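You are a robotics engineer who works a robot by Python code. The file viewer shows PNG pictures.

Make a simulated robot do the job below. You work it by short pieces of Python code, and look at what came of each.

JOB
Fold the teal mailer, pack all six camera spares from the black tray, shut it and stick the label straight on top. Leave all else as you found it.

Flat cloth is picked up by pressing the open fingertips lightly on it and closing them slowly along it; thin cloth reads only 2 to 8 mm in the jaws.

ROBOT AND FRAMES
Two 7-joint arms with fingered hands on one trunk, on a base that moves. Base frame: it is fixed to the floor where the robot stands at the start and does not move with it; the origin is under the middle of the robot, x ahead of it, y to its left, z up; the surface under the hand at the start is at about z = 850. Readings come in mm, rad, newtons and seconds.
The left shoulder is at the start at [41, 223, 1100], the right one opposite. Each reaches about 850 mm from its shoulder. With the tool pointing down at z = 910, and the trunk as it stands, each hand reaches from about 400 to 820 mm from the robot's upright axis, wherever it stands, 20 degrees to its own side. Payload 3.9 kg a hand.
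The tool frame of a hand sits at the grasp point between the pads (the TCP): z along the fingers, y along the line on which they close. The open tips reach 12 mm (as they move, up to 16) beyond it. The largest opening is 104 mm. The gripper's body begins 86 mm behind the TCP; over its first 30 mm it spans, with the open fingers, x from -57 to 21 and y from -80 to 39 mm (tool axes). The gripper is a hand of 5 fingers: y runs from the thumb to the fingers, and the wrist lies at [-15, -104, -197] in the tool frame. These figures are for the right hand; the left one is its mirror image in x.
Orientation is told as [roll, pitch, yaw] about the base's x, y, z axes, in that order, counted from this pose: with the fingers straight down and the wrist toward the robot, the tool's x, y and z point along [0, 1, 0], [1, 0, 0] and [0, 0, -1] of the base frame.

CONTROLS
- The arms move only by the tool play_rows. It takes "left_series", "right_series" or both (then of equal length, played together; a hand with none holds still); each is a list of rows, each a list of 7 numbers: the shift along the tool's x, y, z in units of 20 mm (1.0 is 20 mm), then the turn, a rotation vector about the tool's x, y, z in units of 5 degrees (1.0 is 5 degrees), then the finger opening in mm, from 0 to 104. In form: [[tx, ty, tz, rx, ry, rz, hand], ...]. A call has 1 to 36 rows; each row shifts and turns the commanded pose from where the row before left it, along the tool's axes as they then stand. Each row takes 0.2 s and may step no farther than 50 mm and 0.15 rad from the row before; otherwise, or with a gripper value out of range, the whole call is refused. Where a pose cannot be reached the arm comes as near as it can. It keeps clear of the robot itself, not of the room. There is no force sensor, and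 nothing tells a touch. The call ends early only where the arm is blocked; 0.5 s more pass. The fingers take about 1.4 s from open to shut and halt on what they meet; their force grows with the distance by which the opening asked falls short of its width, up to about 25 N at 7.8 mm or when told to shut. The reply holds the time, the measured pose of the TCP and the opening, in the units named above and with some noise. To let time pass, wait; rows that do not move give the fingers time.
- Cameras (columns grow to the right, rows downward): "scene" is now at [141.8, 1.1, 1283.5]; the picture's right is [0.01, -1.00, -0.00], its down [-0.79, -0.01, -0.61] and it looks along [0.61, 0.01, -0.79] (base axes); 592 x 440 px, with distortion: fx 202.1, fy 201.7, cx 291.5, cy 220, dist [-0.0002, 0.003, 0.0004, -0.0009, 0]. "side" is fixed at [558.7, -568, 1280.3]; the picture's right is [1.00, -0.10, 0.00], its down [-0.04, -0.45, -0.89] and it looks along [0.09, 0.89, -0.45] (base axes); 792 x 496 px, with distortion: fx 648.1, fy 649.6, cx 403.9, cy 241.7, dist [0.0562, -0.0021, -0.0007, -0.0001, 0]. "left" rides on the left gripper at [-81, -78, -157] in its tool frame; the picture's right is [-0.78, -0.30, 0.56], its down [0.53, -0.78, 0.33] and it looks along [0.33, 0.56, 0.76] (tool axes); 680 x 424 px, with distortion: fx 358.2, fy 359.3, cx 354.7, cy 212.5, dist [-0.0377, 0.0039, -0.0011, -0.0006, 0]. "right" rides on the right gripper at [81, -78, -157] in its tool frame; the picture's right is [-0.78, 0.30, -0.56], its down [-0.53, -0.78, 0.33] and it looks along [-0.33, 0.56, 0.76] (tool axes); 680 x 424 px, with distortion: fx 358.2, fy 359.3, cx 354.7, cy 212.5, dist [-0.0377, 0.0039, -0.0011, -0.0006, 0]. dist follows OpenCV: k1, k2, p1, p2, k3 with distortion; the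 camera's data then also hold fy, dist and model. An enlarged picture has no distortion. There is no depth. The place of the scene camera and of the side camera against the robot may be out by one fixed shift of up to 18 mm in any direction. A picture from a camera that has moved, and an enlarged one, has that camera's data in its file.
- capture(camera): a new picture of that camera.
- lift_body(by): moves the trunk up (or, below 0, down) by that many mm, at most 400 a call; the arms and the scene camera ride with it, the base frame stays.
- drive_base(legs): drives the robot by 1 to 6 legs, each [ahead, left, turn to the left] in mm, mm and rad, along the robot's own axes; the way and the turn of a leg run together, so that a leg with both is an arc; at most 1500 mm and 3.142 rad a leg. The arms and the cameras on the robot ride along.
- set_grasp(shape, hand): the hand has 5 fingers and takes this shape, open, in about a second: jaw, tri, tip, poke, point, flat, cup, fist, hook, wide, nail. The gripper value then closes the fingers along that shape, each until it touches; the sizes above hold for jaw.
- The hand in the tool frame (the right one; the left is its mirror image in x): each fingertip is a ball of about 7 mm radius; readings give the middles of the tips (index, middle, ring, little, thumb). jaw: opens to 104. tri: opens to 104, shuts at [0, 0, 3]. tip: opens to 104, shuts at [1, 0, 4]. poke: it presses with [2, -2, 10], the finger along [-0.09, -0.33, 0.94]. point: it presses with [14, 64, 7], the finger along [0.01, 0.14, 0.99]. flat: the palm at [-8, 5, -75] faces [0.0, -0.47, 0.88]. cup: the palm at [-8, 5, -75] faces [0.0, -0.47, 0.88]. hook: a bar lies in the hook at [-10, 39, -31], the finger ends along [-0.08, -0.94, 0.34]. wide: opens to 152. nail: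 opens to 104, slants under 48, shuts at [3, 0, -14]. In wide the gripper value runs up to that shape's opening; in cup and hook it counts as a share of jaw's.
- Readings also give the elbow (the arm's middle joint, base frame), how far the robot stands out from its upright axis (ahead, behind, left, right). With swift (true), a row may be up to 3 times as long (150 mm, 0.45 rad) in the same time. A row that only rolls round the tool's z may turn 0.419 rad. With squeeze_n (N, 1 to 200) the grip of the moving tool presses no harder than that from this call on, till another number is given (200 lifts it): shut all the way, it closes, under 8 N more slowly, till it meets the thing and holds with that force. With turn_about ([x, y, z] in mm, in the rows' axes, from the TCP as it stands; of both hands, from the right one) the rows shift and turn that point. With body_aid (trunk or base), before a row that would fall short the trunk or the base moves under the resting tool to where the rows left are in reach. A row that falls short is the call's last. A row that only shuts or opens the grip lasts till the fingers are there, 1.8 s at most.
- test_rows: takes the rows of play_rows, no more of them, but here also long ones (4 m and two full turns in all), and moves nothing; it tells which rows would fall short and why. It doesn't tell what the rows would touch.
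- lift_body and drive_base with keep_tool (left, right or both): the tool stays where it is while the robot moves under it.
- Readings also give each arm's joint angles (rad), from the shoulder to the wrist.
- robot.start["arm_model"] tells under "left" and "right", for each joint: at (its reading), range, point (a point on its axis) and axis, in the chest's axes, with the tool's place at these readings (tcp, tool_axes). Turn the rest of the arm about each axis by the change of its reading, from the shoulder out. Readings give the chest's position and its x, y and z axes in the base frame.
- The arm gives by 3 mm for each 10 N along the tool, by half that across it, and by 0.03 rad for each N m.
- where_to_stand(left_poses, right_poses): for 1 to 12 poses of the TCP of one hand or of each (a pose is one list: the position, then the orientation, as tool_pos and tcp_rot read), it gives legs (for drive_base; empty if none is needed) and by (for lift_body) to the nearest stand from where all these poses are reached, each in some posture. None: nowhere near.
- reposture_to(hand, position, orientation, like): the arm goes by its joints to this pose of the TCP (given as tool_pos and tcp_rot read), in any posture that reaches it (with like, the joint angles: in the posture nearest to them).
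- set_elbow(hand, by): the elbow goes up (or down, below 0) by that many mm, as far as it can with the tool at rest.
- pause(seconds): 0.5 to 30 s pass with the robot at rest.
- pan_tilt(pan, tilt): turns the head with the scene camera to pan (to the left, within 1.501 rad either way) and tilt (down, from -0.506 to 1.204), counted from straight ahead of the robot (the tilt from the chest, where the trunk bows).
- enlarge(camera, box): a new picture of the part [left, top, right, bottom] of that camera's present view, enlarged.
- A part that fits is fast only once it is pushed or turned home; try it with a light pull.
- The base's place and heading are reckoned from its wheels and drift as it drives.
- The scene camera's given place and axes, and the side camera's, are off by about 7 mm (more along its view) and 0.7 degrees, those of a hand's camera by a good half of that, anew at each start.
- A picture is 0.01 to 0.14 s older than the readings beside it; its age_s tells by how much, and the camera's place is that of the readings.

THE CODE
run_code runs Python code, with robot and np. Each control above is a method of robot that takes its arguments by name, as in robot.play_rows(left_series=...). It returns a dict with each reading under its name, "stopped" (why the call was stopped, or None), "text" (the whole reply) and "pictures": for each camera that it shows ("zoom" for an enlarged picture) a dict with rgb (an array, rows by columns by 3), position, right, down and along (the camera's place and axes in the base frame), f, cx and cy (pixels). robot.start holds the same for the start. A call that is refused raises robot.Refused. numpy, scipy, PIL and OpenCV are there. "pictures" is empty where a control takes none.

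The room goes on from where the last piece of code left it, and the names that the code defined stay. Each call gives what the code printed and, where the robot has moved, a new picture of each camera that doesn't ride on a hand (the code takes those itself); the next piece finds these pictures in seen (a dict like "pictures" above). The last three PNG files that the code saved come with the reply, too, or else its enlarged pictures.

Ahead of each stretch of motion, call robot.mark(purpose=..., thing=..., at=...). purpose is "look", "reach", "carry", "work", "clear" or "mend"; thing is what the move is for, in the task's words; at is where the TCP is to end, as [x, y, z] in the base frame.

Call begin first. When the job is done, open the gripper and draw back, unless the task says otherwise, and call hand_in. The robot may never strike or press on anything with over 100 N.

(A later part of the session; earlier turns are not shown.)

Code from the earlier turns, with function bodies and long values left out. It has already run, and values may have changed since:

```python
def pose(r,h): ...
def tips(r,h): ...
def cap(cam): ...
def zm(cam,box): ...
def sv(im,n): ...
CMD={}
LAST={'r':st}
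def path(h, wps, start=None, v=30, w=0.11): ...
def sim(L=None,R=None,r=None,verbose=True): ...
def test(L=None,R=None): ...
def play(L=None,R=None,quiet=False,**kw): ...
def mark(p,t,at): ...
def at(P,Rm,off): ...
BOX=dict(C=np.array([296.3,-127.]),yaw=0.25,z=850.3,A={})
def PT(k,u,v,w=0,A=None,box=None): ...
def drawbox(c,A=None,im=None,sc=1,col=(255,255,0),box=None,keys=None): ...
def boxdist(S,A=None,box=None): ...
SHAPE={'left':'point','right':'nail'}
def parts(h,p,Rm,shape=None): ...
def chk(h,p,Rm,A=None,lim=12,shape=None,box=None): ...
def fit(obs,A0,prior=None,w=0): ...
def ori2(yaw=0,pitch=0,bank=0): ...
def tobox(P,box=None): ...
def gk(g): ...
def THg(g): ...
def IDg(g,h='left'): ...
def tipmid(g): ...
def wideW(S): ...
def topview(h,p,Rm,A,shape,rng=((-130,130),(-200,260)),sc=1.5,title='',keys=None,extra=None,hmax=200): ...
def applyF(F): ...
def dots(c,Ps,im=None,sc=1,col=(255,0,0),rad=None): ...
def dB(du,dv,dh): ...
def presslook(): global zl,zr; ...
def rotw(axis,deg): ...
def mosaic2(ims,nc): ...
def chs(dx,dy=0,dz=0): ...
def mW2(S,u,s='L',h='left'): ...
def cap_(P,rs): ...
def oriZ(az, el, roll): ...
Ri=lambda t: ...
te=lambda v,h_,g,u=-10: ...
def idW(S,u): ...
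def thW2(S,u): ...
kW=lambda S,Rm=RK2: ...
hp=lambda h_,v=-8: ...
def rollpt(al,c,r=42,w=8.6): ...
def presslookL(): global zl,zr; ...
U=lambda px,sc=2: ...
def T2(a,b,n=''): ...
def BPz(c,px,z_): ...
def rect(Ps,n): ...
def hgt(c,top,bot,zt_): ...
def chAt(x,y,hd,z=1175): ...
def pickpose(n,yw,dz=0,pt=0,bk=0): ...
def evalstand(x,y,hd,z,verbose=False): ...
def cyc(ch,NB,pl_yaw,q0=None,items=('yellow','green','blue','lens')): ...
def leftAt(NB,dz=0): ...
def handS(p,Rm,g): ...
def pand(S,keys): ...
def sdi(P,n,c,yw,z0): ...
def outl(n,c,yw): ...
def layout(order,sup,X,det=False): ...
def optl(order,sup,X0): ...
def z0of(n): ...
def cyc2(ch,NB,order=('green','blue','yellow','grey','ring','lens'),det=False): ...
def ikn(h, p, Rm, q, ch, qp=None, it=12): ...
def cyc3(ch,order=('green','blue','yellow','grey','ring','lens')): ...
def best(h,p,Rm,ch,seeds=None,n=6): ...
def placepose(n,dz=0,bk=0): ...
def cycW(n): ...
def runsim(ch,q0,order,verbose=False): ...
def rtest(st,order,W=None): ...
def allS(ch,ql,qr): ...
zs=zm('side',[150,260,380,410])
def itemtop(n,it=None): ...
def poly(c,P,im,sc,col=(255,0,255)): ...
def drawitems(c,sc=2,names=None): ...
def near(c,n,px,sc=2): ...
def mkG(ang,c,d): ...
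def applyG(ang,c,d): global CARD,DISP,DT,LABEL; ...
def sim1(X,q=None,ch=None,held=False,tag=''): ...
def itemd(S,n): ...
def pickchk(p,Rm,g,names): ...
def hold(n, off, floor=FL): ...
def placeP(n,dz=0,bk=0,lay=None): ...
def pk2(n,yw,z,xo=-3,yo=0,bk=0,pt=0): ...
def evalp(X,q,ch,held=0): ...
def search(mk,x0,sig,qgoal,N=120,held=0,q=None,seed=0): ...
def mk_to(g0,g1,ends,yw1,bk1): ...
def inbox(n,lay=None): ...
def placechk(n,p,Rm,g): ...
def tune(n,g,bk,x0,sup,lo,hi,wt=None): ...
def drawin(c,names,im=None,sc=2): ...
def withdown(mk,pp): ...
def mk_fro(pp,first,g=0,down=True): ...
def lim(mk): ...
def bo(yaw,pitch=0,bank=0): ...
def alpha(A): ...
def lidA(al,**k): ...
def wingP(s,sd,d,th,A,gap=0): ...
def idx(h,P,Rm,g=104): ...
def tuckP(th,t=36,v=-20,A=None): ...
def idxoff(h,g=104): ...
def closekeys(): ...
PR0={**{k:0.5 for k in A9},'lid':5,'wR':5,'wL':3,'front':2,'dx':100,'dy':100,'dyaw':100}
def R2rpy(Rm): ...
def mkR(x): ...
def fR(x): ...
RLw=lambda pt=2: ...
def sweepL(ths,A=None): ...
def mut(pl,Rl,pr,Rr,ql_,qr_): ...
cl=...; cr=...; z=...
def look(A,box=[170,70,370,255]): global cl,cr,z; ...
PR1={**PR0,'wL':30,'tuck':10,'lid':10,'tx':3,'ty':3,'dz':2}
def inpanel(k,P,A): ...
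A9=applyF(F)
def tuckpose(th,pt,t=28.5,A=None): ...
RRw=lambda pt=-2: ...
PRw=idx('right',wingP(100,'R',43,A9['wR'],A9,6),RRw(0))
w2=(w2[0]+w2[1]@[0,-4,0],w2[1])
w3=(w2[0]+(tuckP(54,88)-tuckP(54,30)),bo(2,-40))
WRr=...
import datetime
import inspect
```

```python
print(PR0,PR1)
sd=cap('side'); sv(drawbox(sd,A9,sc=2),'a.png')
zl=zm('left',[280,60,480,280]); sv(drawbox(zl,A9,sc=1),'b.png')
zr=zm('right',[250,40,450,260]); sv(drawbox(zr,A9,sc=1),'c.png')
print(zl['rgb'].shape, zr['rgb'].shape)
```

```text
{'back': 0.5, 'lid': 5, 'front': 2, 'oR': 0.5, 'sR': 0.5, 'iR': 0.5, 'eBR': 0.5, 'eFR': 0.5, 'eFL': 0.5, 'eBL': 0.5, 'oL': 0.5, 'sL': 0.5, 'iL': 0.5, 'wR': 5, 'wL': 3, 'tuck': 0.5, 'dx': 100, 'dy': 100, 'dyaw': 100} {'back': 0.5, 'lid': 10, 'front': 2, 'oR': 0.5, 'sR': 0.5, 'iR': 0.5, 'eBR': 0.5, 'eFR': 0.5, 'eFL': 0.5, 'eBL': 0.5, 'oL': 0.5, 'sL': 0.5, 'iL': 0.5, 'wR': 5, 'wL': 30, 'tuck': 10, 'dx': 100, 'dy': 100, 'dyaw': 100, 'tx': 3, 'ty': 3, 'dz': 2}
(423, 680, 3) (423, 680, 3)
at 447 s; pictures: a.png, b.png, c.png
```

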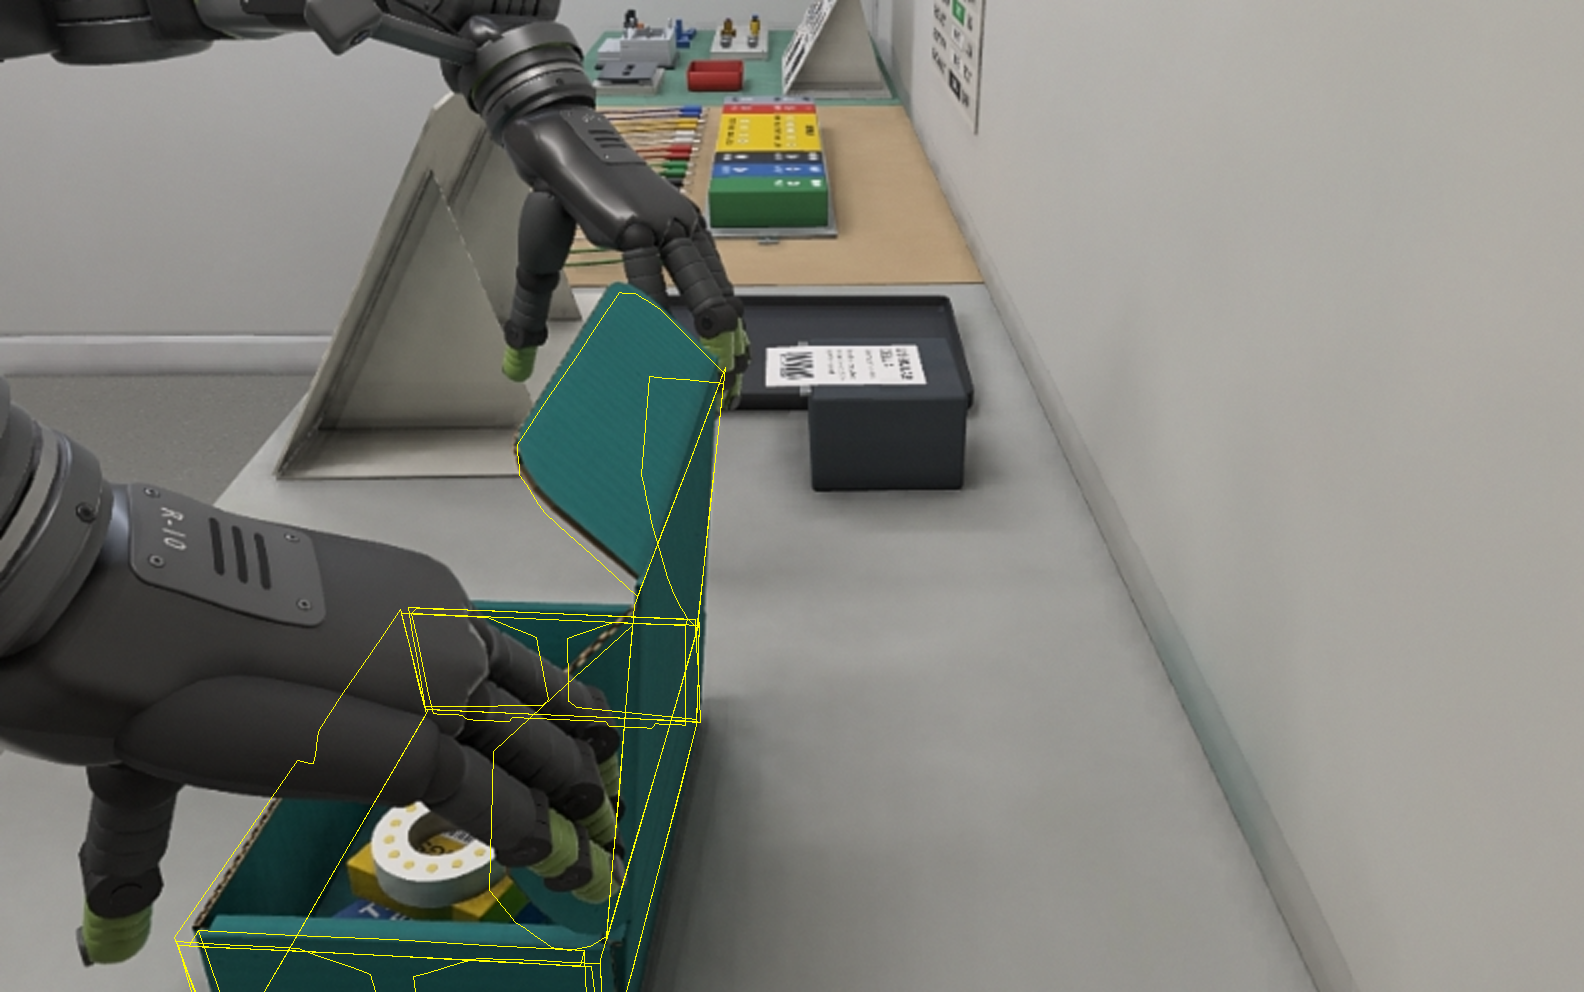

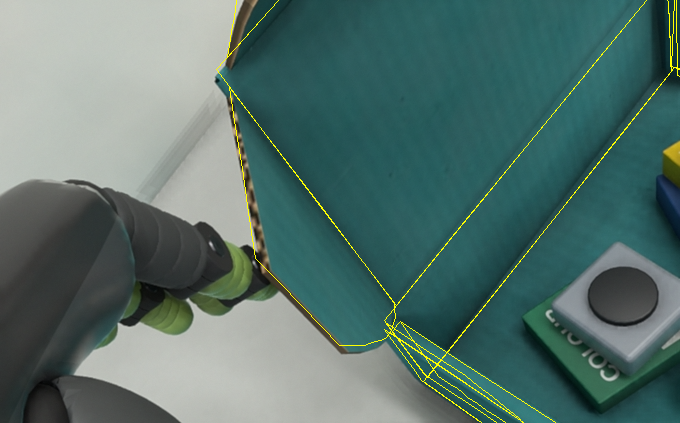

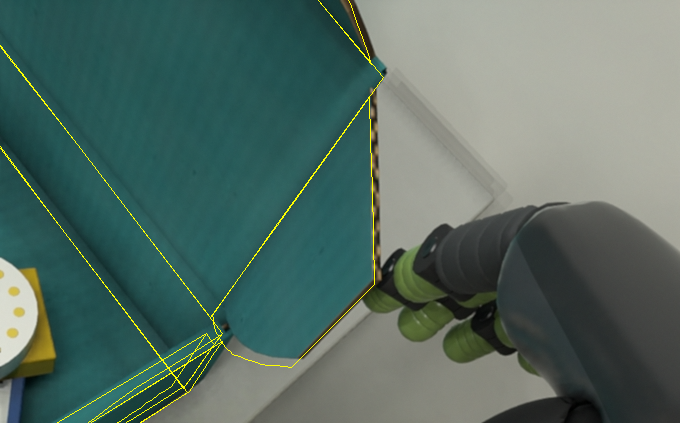

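```python
oL=(cl,2,[('lid',282.5,101.3,637,199),('wL',256,156.5,683,394),('wL',202,156.5,766,485),('front',-138.5,111,1170,695),('base',-73.5,113.3,1143,722),('base',73.5,113.3,850,517)])
oR=(cr,2,[('lid',282.5,-101.3,746,153),('wR',256,-156.5,740,372),('wR',202,-156.5,657,451),('front',-138.5,-111,218,657),('base',73.5,-113.3,547,487)])
oZ=(z,2,[('wL',256,156.5,349,457),('wL',202,156.5,371,535),('wR',256,-156.5,827,449),('wR',202,-156.5,821,526),('base',-73.5,113.3,419,806),('base',-73.5,-113.3,765,807),('front',-138.5,111,399,745),('front',-138.5,-111,766,747)])
X0={**A9,'dx':0,'dy':0,'dyaw':0}
for o in ([oL],[oR],[oZ],[oL,oR],[oL,oR,oZ]): F=fit(o,X0,prior={**PR0,'wL':10,'wR':10})
r=LAST['r']
for h,k in (('left','wL'),('right','wR')):
    print(h, inpanel(k,tips(r,h),A9).round(1))
```

```text
{'back': 86.3, 'lid': -2.8, 'front': 87.9, 'oR': 90.0, 'sR': 84.0, 'iR': 96.0, 'eBR': 90.0, 'eFR': 90.0, 'eFL': 90.0, 'eBL': 90.0, 'oL': 90.1, 'sL': 84.0, 'iL': 96.0, 'wR': 33.0, 'wL': 47.1, 'tuck': 51.0, 'dx': -0.2, 'dy': -0.2, 'dyaw': 0.5} rms 0.49 max 1.1
{'back': 86.3, 'lid': -2.7, 'front': 88.4, 'oR': 90.0, 'sR': 84.0, 'iR': 96.0, 'eBR': 90.0, 'eFR': 90.0, 'eFL': 90.0, 'eBL': 90.0, 'oL': 90.1, 'sL': 84.0, 'iL': 96.0, 'wR': 33.2, 'wL': 47.0, 'tuck': 51.0, 'dx': 1.9, 'dy': -1.0, 'dyaw': 1.1} rms 0.84 max 2.1
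{'back': 86.4, 'lid': -1.8, 'front': 87.9, 'oR': 90.0, 'sR': 84.0, 'iR': 96.0, 'eBR': 90.0, 'eFR': 90.0, 'eFL': 90.0, 'eBL': 90.0, 'oL': 90.1, 'sL': 84.0, 'iL': 96.0, 'wR': 30.9, 'wL': 45.1, 'tuck': 51.0, 'dx': 2.0, 'dy': 0.2, 'dyaw': 0.5} rms 0.66 max 1.5
{'back': 86.3, 'lid': -2.7, 'front': 88.5, 'oR': 90.0, 'sR': 84.0, 'iR': 96.0, 'eBR': 90.0, 'eFR': 90.0, 'eFL': 90.0, 'eBL': 90.0, 'oL': 90.1, 'sL': 84.0, 'iL': 96.0, 'wR': 32.8, 'wL': 47.3, 'tuck': 51.0, 'dx': 1.3, 'dy': -0.8, 'dyaw': 1.2} rms 0.84 max 2.0
{'back': 86.4, 'lid': -2.7, 'front': 88.5, 'oR': 90.0, 'sR': 84.0, 'iR': 96.0, 'eBR': 90.0, 'eFR': 90.0, 'eFL': 90.0, 'eBL': 90.0, 'oL': 90.1, 'sL': 84.0, 'iL': 96.0, 'wR': 31.8, 'wL': 46.9, 'tuck': 51.0, 'dx': 1.1, 'dy': -0.3, 'dyaw': 0.9} rms 1.0 max 2.3
left [[236.7 146.4 -14.9]
 [234.9 146.6 -32.9]
 [237.9 151.3 -48.4]
 [253.9 160.1 -64.5]
 [222.7 258.6   7.9]]
right [[ 239.8 -145.9  -14.1]
 [ 236.8 -151.9  -29.4]
 [ 238.7 -161.   -45.3]
 [ 255.9 -173.1  -57.3]
 [ 225.6 -250.3   37.8]]
at 447 s; pictures: none, as the robot has not moved
```

```python
A9=applyF(F); print(alpha(A9),BOX['yaw'],BOX['C'])
def wk(h,al,th,s,d,gap=0.3,pt=None):
    sd='L' if h=='left' else 'R'
    A=lidA(al,**{'w'+sd:th})
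    Rm=(RLw(-2 if pt is None else pt) if h=='left' else RRw(-1 if pt is None else pt))
    return idx(h,wingP(s,sd,d,th,A,gap),Rm),A
KL=[];KR=[]
for f in (0.08,0.3,0.55,0.8,1):
    al=alpha(A9)-7*f; d=44-7*f
    (p,Rm),A=wk('left',al,47+f*46,100,d); KL.append((p,Rm,104,2)); print('L',f,p.round(),chk('left',p,Rm,A,4))
    (p,Rm),A=wk('right',al,32+f*61,100,d); KR.append((p,Rm,104,2)); print('R',f,p.round(),chk('right',p,Rm,A,4))
for al in (75,60,45,33,25):
    for h in ('left','right'):
        (p,Rm),A=wk(h,al,92,100,36); print(h,al,p.round(),chk(h,p,Rm,A,8))
WL=path('left',KL); WR=path('right',KR); print(len(WL),len(WR)); sim(WL,WR); test(WL,WR)
```

```text
96.3 -9.100000000000001 [ 457.067 -107.63 ]
L 0.08 [ 494.   57. 1018.] ['index[20/20]-wL 0']
R 0.08 [ 449. -283. 1018.] ['index[16/20]-wR -0']
L 0.3 [ 486.   52. 1018.] ['index[20/20]-wL 0']
R 0.3 [ 440. -275. 1018.] ['index[20/20]-wR 0']
L 0.55 [ 479.   45. 1017.] ['index[20/20]-wL 0']
R 0.55 [ 432. -264. 1018.] ['index[20/20]-wR 0']
L 0.8 [ 473.   39. 1016.] ['index[20/20]-wL 0']
R 0.8 [ 427. -254. 1017.] ['index[20/20]-wR 0']
L 1 [ 470.   33. 1015.] ['index[20/20]-wL 0']
R 1 [ 425. -245. 1016.] ['index[20/20]-wR 0']
left 75 [ 448.   37. 1003.] ['index[20/20]-wL 0']
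right 75 [ 403. -242. 1004.] ['index[20/20]-wR 0']
left 60 [427.  40. 984.] ['index[20/20]-wL 0']
right 60 [ 383. -239.  985.] ['index[20/20]-wR 0']
left 45 [413.  43. 961.] ['index[20/20]-wL 0']
right 45 [ 368. -237.  962.] ['index[20/20]-wR 0']
left 33 [405.  44. 940.] ['index[12/20]-lid 8', 'index[20/20]-wL 0']
right 33 [ 361. -236.  941.] ['index[12/20]-lid 7', 'index[20/20]-wR 0']
left 25 [403.  44. 925.] ['index[12/20]-lid 7', 'index[20/20]-eFL 6', 'index[20/20]-oL 3', 'index[20/20]-sL 1', 'index[20/20]-iL 1', 'index[20/20]-wL 0', 'mid[21/21]-oL 4', 'mid[21/21]-sL 4']
right 25 [ 358. -235.  926.] ['index[12/20]-lid 6', 'index[20/20]-eFR 6', 'index[20/20]-oR 3', 'index[20/20]-sR 1', 'index[20/20]-iR 1', 'index[20/20]-wR 0', 'mid[21/21]-oR 3', 'mid[21/21]-sR 3']
10 10
sim rows 10 card,wall,table,jointmargin,err {'left': [66.0, 277.0, 216.0, 0.84, 0.0], 'right': [513.0, 310.0, 228.0, 0.86, 0.1]} mutual 222
every row is in reach
left fingertips at the last pose, as now bent (base frame): [[509.0, -5.0, 1014.0], [523.0, 6.0, 1011.0], [533.0, 19.0, 1012.0], [542.0, 36.0, 1028.0], [422.0, 69.0, 1012.0]]
right fingertips at the last pose, as now bent (base frame): [[478.0, -222.0, 1016.0], [484.0, -237.0, 1011.0], [490.0, -253.0, 1011.0], [494.0, -271.0, 1028.0], [368.0, -264.0, 1013.0]]
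at 449 s; pictures: scene, side
```

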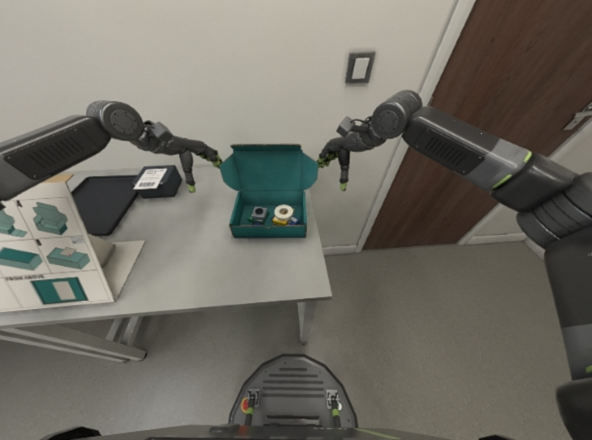

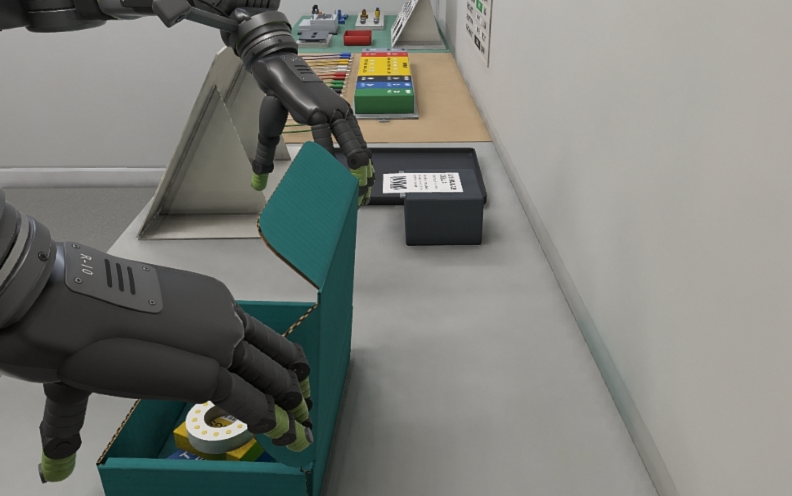

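```python
mark('work','fold both wings of the lid in',KR[-1][0]); r=play(WL,WR)
A10=lidA(89.3,wL=93,wR=93)
for h,k in (('left','wL'),('right','wR')): print(h, inpanel(k,tips(r,h),A10)[0].round(1))
look(A10)
```

```text
t 451.4 stopped None
  left [ 471.4   33.  1016. ] err [ 1.8 -0.   0.9] [-0.2  0.   0.1] g 100.9 q [1.67, 0.98, -1.56, 1.67, 1.61, -0.92, 0.28] clr (83, 308, 218)
  right [ 424.5 -246.4 1015.8] err [-0.6 -1.1 -0.3] [ 0.1  0.1 -0.2] g 95.8 q [1.52, 0.65, -1.34, 1.66, 1.31, -1.1, 0.6] clr (514, 343, 230)
left [239.9 134.7  -8.4]
right [ 236.2 -148.1  -14.7]
at 452 s; pictures: scene, side, a.png, b.png, c.png
```

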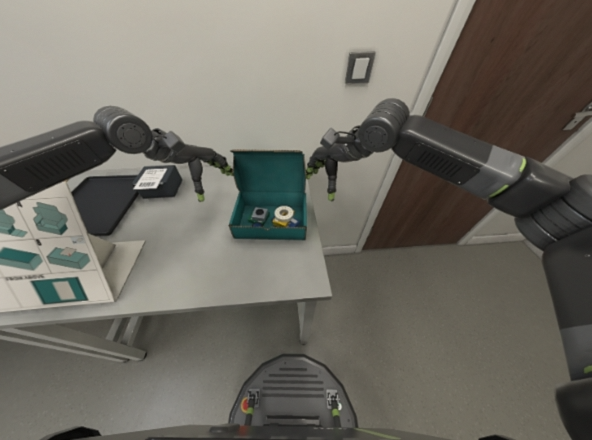

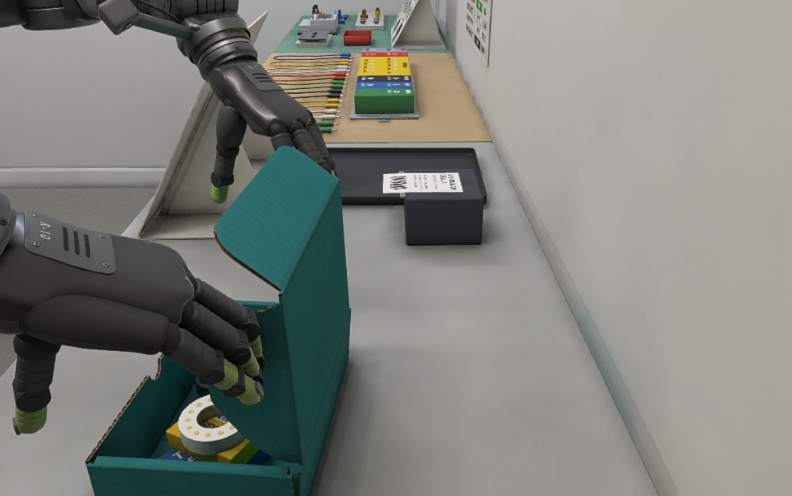

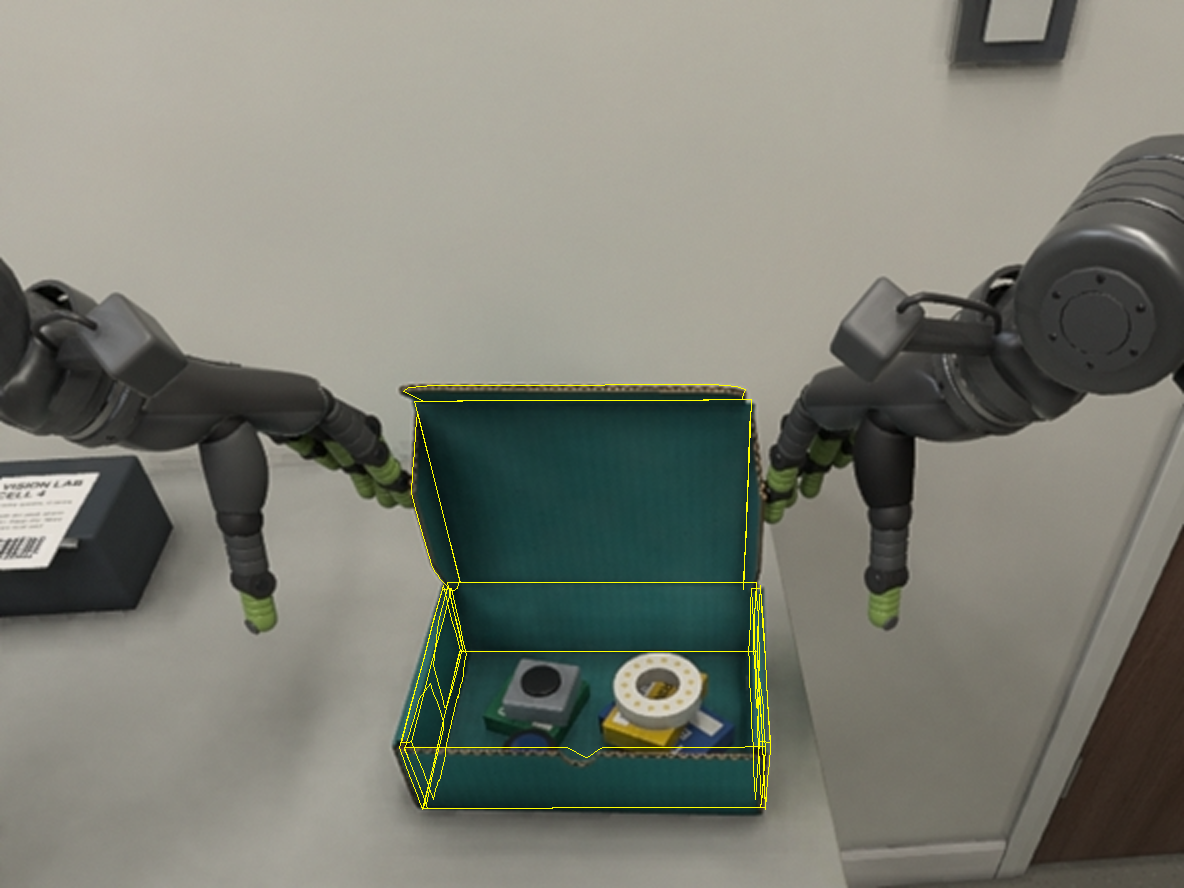

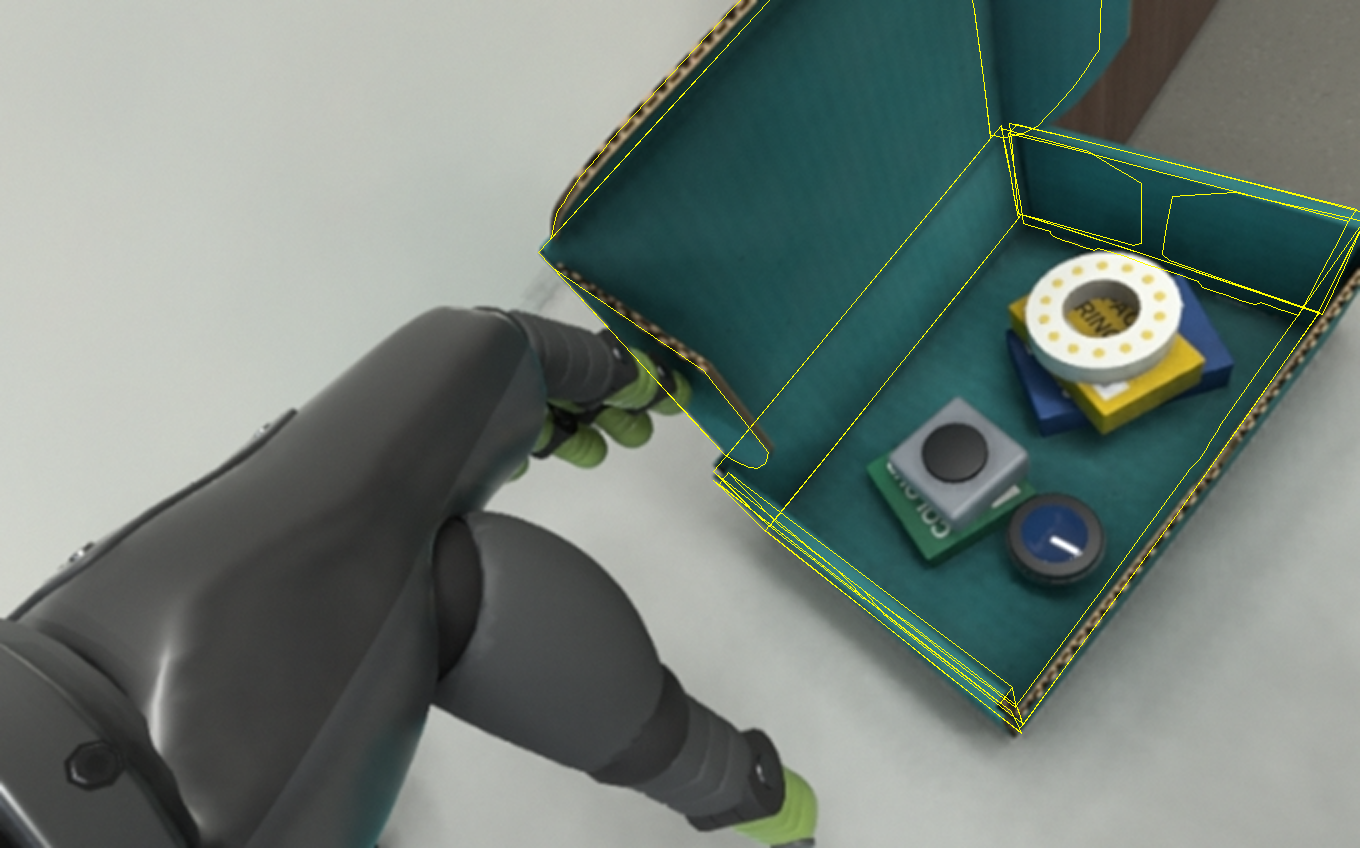

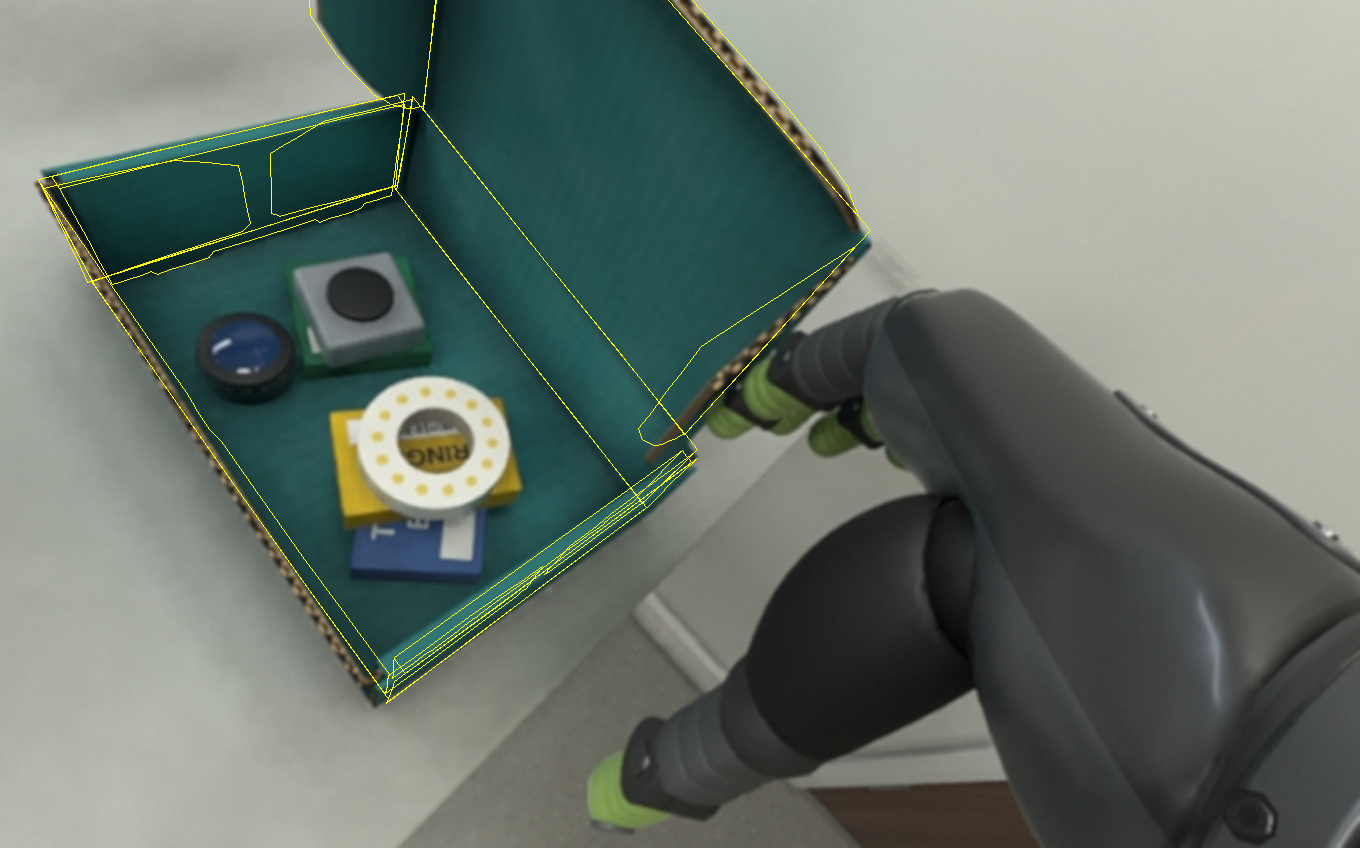

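```python
r=LAST['r']
for h in ('left','right'): print(h, np.array(r[h+'_fingertips']).tolist(), IDg(104,h))
oL=(cl,2,[('lid',282.5,101.3,543,249),('wL',256,156.5,706,366),('wL',202,156.5,772,447),('front',-138.5,111,1018,732),('wR',202,-156.5,1128,35)])
oR=(cr,2,[('lid',282.5,-101.3,867,240),('wR',256,-156.5,723,381),('wR',202,-156.5,649,458),('front',-138.5,-111,374,700),('front',-138.5,111,41,182),('wL',202,156.5,316,14)])
X0={**A10,'dx':0,'dy':0,'dyaw':0}
for o in ([oL],[oR],[oL,oR]): F=fit(o,X0,prior={**PR0,'wL':20,'wR':20,'lid':10,'back':1.5})
print(r['text'][:1500])
```

```text
left [[-5.7, 60.2, 2.6], [11.4, 58.7, 4.4], [27.1, 58.7, -0.5], [42.9, 56.8, -18.9], [-0.1, -60.3, 1.9]] [-6.  58.5  3. ]
right [[6.5, 47.9, 5.0], [-10.8, 59.3, 4.1], [-28.8, 59.2, 0.2], [-43.1, 56.3, -19.1], [0.8, -59.9, 2.9]] [ 6.  58.5  3. ]
{'back': 85.5, 'lid': 4.5, 'front': 86.4, 'oR': 90.0, 'sR': 84.0, 'iR': 96.0, 'eBR': 90.0, 'eFR': 90.0, 'eFL': 90.0, 'eBL': 90.0, 'oL': 90.1, 'sL': 84.0, 'iL': 96.0, 'wR': 83.6, 'wL': 96.2, 'tuck': 51.0, 'dx': -5.6, 'dy': 3.2, 'dyaw': -1.9} rms 0.67 max 1.3
{'back': 86.4, 'lid': 3.2, 'front': 88.4, 'oR': 90.0, 'sR': 84.0, 'iR': 96.0, 'eBR': 90.0, 'eFR': 90.0, 'eFL': 90.0, 'eBL': 90.0, 'oL': 90.1, 'sL': 84.0, 'iL': 96.0, 'wR': 84.0, 'wL': 91.8, 'tuck': 51.0, 'dx': -3.1, 'dy': -1.4, 'dyaw': -1.5} rms 1.36 max 4.0
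{'back': 86.1, 'lid': 4.2, 'front': 88.0, 'oR': 90.0, 'sR': 84.0, 'iR': 96.0, 'eBR': 90.0, 'eFR': 90.0, 'eFL': 90.0, 'eBL': 90.0, 'oL': 90.1, 'sL': 84.0, 'iL': 96.0, 'wR': 83.2, 'wL': 93.4, 'tuck': 51.0, 'dx': -3.2, 'dy': -0.4, 'dyaw': -1.2} rms 1.97 max 6.9
clock: 451.4
left_tool_pos: [471.4, 33.0, 1016.0]
left_tcp_rot: [-0.177, -0.036, -0.639]
left_grip_width: 100.9
left_shape: jaw
left_fingertips: [[-5.7, 60.2, 2.6], [11.4, 58.7, 4.4], [27.1, 58.7, -0.5], [42.9, 56.8, -18.9], [-0.1, -60.3, 1.9]]
left_joint angles: [1.669, 0.983, -1.562, 1.672, 1.607, -0.925, 0.279]
left_elbow: [198.8, 355.3, 1187.4]
right_tool_pos: [424.5, -246.4, 1015.8]
right_tcp_rot: [0.176, -0.016, 0.323]
right_grip_width: 95.8
right_shape: jaw
right_fingertips: [[6.5, 47.9, 5.0], [-10.8, 59.3, 4.1], [-28.8, 59.2, 0.2], [-43.1, 56.3, -19.1], [0.8, -59.9, 2.9]]
right_joint angles: [1.515, 0.646, -1.339, 1.658, 1.312, -1.096, 0.595]
right_elbow: [121.8, -534.2, 1155.6]
left joints allow a turn about the tool's z of: [1.92, -2.967]
right joints allow a turn about the tool's z of: [2.618, -1.92]
trunk travel left (down, up): [-289.0, 103.0]
robot x, y, heading: [-101.7, -86.8, -0.171]
stands out: [627.0, 372.0, 553.0, 477.0]
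chest position: [-117.4, -81.6, 1176.4]
chest axes: [[0.9849, -0.1683, -0.0398], [0.1684, 0.9857, -0.0007], [0.0393, -0.006, 0.9992]]
head pan, tilt: [0.009, 0.801]
at 452 s; pictures: none, as the robot has not moved
```

```python
F.update(dx=-4,dy=0.3,dyaw=-1.5,back=86.1); A9=applyF(F); print(alpha(A9))
r=LAST['r']
TL={h:inpanel('lid',tips(r,h)[0],A9)[0] for h in ('left','right')}; print(TL)
OFF={h:np.array(r[h+'_fingertips'][0]) for h in ('left','right')}
ERR={h:pose(r,h)[0]-CMD[h][0] for h in ('left','right')}
def dragp(h,al,dv=0):
    A=lidA(al); P=PT('lid',TL[h][0],TL[h][1]+dv,TL[h][2],A); Rm=CMD[h][1]
    return at(P,Rm,OFF[h])-0.5*ERR[h],Rm
a0=alpha(A9)
KL=[(*dragp('left',al,dv),104,2) for al,dv in ((a0-3,0),(a0-9,0),(a0-16,0),(66,0))]
KR=[(*dragp('right',al,dv),104,2) for al,dv in ((a0-3,3.5),(a0-9,7),(a0-16,7.5),(66,7.5))]
for k in KL+KR: print(k[0].round(1))
for al in (66,50,40,36,33):
    for h,dv in (('left',0),('right',7.5)):
        p,Rm=dragp(h,al,dv); print(h,al,tobox(p+Rm@OFF[h]).round(1),chk(h,p,Rm,lidA(al,wL=93,wR=93),8))
WL=path('left',KL); WR=path('right',KR); sim(WL,WR)
```

```text
89.7
{'left': array([239.641, 109.445,  33.73 ]), 'right': array([ 235.852, -112.269,   41.55 ])}
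[ 465.4   34.1 1013.7]
[ 455.5   35.9 1009.1]
[ 444.5   38.  1002.3]
[433.5  40.1 993.4]
[ 420.6 -241.7 1013.6]
[ 411.7 -236.4 1008.1]
[ 401.5 -234.  1000.6]
[ 391.4 -232.1  990.8]
left 66 [[  5.1 109.3 143.1]] ['index[20/20]-wL 2']
right 66 [[   0.6 -104.2  137. ]] ['index[20/20]-wR -8', 'mid[13/21]-lid 8', 'mid[16/21]-wR 5']
left 50 [[-13.8 109.3 120.2]] ['index[20/20]-wL 2']
right 50 [[ -16.3 -104.2  112.9]] ['index[10/20]-lid 1', 'index[20/20]-wR -8', 'mid[14/21]-lid 7', 'mid[16/21]-wR 5']
left 40 [[-22.1 109.3 103.6]] ['index[20/20]-wL 2']
right 40 [[ -23.2 -104.2   95.8]] ['index[10/20]-lid -1', 'index[20/20]-wR -8', 'mid[14/21]-lid 7', 'mid[16/21]-wR 5']
left 36 [[-24.6 109.3  96.6]] ['index[20/20]-wL 2']
right 36 [[ -25.1 -104.2   88.6]] ['index[10/20]-lid -2', 'index[20/20]-wR -8', 'mid[14/21]-lid 7', 'mid[16/21]-wR 5']
left 33 [[-26.2 109.3  91.2]] ['index[20/20]-wL 2']
right 33 [[ -26.2 -104.2   83.2]] ['index[10/20]-lid -2', 'index[20/20]-wR -8', 'mid[14/21]-lid 7', 'mid[16/21]-wR 5']
sim rows 8 card,wall,table,jointmargin,err {'left': [83.0, 309.0, 195.0, 0.68, 0.1], 'right': [503.0, 343.0, 199.0, 0.71, 0.1]} mutual 215
at 452 s; pictures: none, as the robot has not moved
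```

```python
def dragp(h,al,dv=0,Rm=None):
    A=lidA(al); P=PT('lid',TL[h][0],TL[h][1]+dv,TL[h][2],A); Rm=CMD[h][1] if Rm is None else Rm
    return at(P,Rm,OFF[h])-0.5*ERR[h],Rm
yR=28+(-9.1-BOX['yaw'])
KR=[(*dragp('right',al,dv,bo(yR,-1,bk)),104,2) for al,dv,bk in ((a0-3,3.5,10.5),(a0-9,6.7,11.5),(a0-16,7,12.5),(66,7,13.5))]
WR=path('right',KR); sim(WL,WR)
mark('work','draw the lid down with its wings in',KR[-1][0]); r=play(WL,WR)
A10=lidA(66,wL=93,wR=93)
for h in ('left','right'): print(h, r[h+'_fingertips'][0], inpanel('lid',tips(r,h),A10)[0].round(1))
look(A10)
```

```text
sim rows 8 card,wall,table,jointmargin,err {'left': [83.0, 309.0, 195.0, 0.68, 0.1], 'right': [510.0, 342.0, 197.0, 0.73, 0.1]} mutual 220
t 454.6 stopped None
  left [433.3  40.2 992.9] err [-0.2  0.1 -0.5] [-0.3  0.1 -0.1] g 102.9 q [1.63, 1.07, -1.57, 1.83, 1.53, -0.89, 0.36] clr (87, 345, 195)
  right [ 391.6 -235.1  991.1] err [ 0.3 -2.3  0.7] [-0.2  0.2 -0.1] g 97.1 q [1.47, 0.71, -1.37, 1.79, 1.28, -1.03, 0.69] clr (514, 375, 197)
left [-6.4, 56.4, 2.8] [240.7 110.3  38.6]
right [5.6, 57.7, 3.3] [ 233.8 -103.3   31.4]
at 455 s; pictures: scene, side, a.png, b.png, c.png
```

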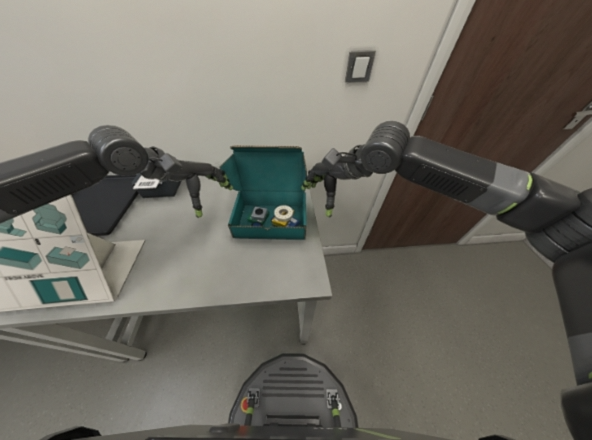

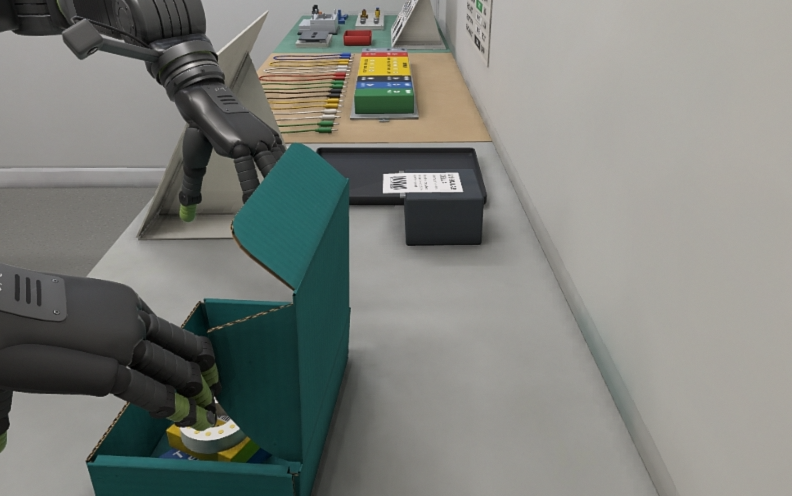

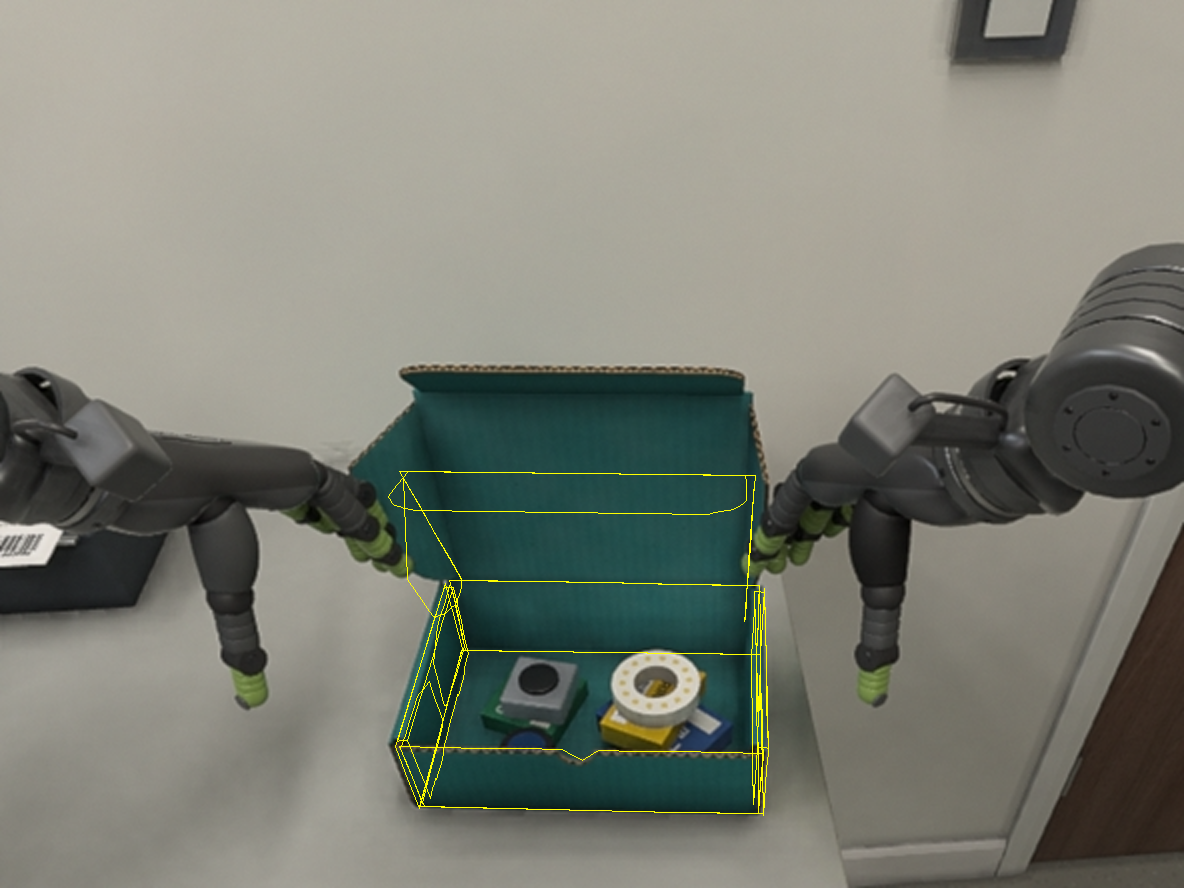

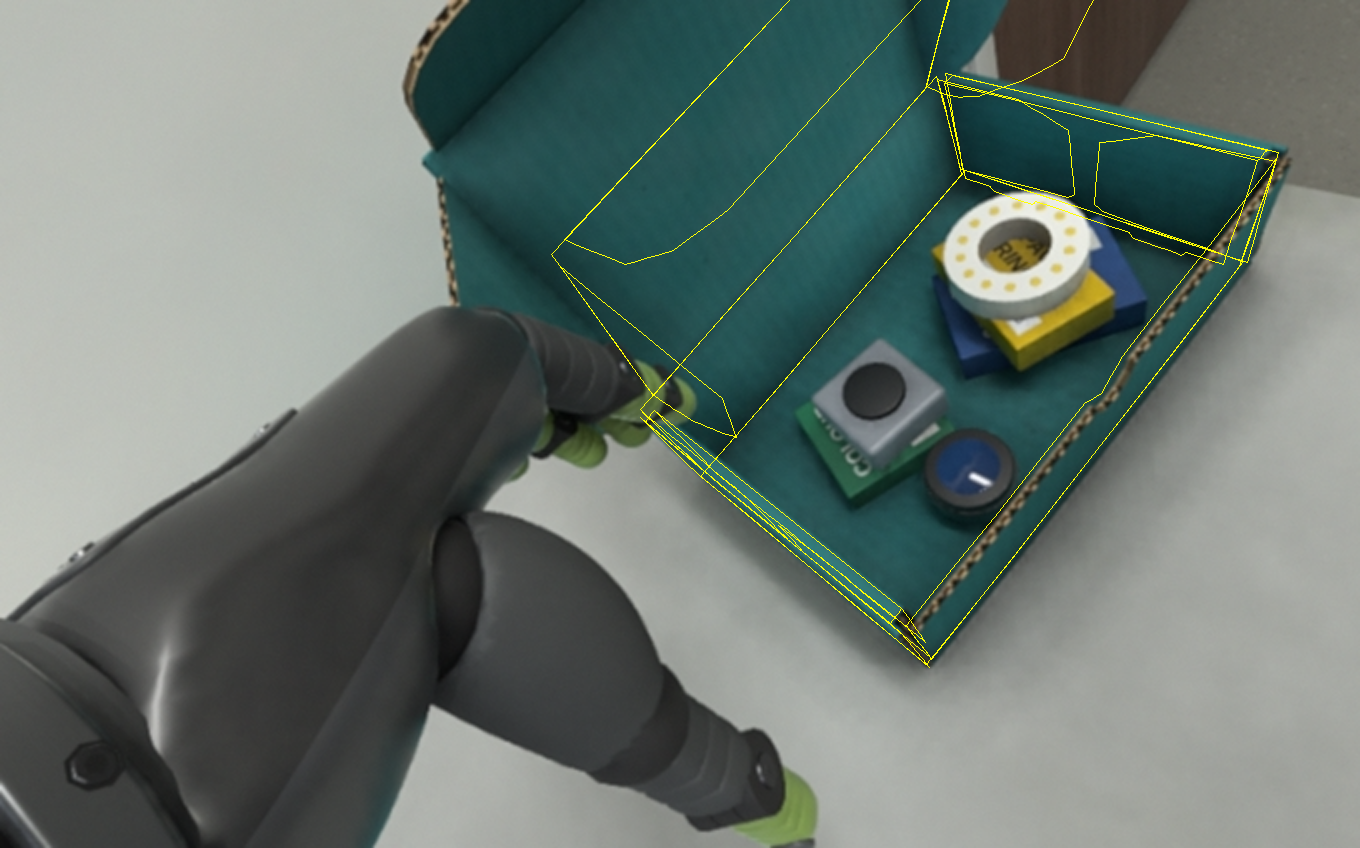

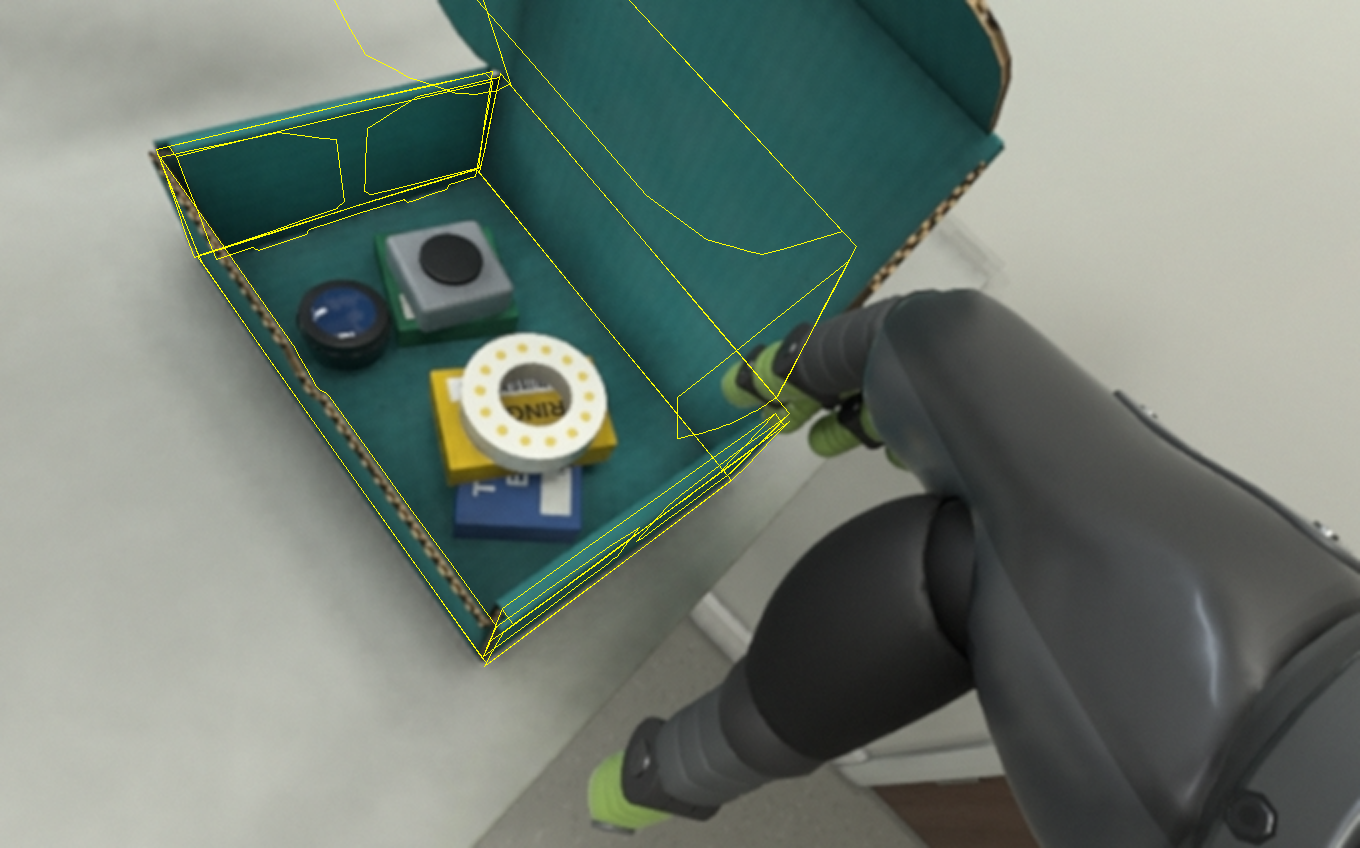

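```python
oL=(cl,2,[('lid',282.5,101.3,427,161),('front',-138.5,111,908,630),('front',-138.5,-111,1286,160),('base',-73.5,113.3,928,662)])
oR=(cr,2,[('lid',282.5,-101.3,1000,146),('front',-138.5,-111,490,622),('front',-138.5,111,153,153),('base',-73.5,-113.3,486,660)])
oZ=(z,2,[('wL',256,156.5,349,471),('wR',256,-156.5,766,487),('lid',282.5,101.3,412,391),('lid',282.5,-101.3,752,394),('base',-73.5,113.3,416,805),('base',-73.5,-113.3,762,811),('front',-138.5,111,394,744),('front',-138.5,-111,763,753),('tuck',341,70,430,368),('tuck',341,-70,712,371)])
X0={**A9,'wL':50,'wR':80,'dx':0,'dy':0,'dyaw':0}
for o in ([oL,oR],[oZ],[oL,oR,oZ]): F=fit(o,X0,prior={**PR0,'wL':20,'wR':20,'lid':10,'back':1.0,'tuck':5})
zs=zm('side',[130,250,360,480]); sv(zs['rgb'],'a.png') if False else None
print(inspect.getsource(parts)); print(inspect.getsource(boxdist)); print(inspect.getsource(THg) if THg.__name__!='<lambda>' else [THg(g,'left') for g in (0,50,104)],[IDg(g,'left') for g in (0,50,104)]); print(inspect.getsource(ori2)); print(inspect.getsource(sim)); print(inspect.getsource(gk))
```

```text
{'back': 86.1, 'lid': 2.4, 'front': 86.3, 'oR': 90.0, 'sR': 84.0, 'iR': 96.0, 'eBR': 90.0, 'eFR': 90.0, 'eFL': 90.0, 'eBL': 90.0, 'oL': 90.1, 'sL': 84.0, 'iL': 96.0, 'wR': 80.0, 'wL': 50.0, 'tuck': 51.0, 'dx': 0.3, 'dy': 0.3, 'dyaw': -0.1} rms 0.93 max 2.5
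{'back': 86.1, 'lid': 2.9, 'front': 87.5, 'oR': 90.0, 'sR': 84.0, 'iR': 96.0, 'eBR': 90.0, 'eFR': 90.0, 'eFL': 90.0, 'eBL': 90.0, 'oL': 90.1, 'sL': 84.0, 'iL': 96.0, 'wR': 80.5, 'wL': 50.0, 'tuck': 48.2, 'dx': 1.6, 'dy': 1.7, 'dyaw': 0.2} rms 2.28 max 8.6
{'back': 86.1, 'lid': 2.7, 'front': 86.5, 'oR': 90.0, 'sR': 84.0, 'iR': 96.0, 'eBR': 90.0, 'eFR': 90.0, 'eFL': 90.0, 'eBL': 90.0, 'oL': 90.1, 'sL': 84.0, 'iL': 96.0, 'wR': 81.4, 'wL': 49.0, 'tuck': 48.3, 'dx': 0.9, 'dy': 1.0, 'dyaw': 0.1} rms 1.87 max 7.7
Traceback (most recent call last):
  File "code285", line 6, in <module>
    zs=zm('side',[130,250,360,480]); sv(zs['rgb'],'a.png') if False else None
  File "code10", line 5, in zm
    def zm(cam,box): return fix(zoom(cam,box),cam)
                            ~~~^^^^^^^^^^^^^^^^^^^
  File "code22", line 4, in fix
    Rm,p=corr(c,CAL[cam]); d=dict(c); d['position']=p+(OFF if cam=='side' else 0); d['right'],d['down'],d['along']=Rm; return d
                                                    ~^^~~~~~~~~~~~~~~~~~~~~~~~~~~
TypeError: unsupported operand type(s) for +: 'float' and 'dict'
at 457 s; pictures: 828_zoom.png
```

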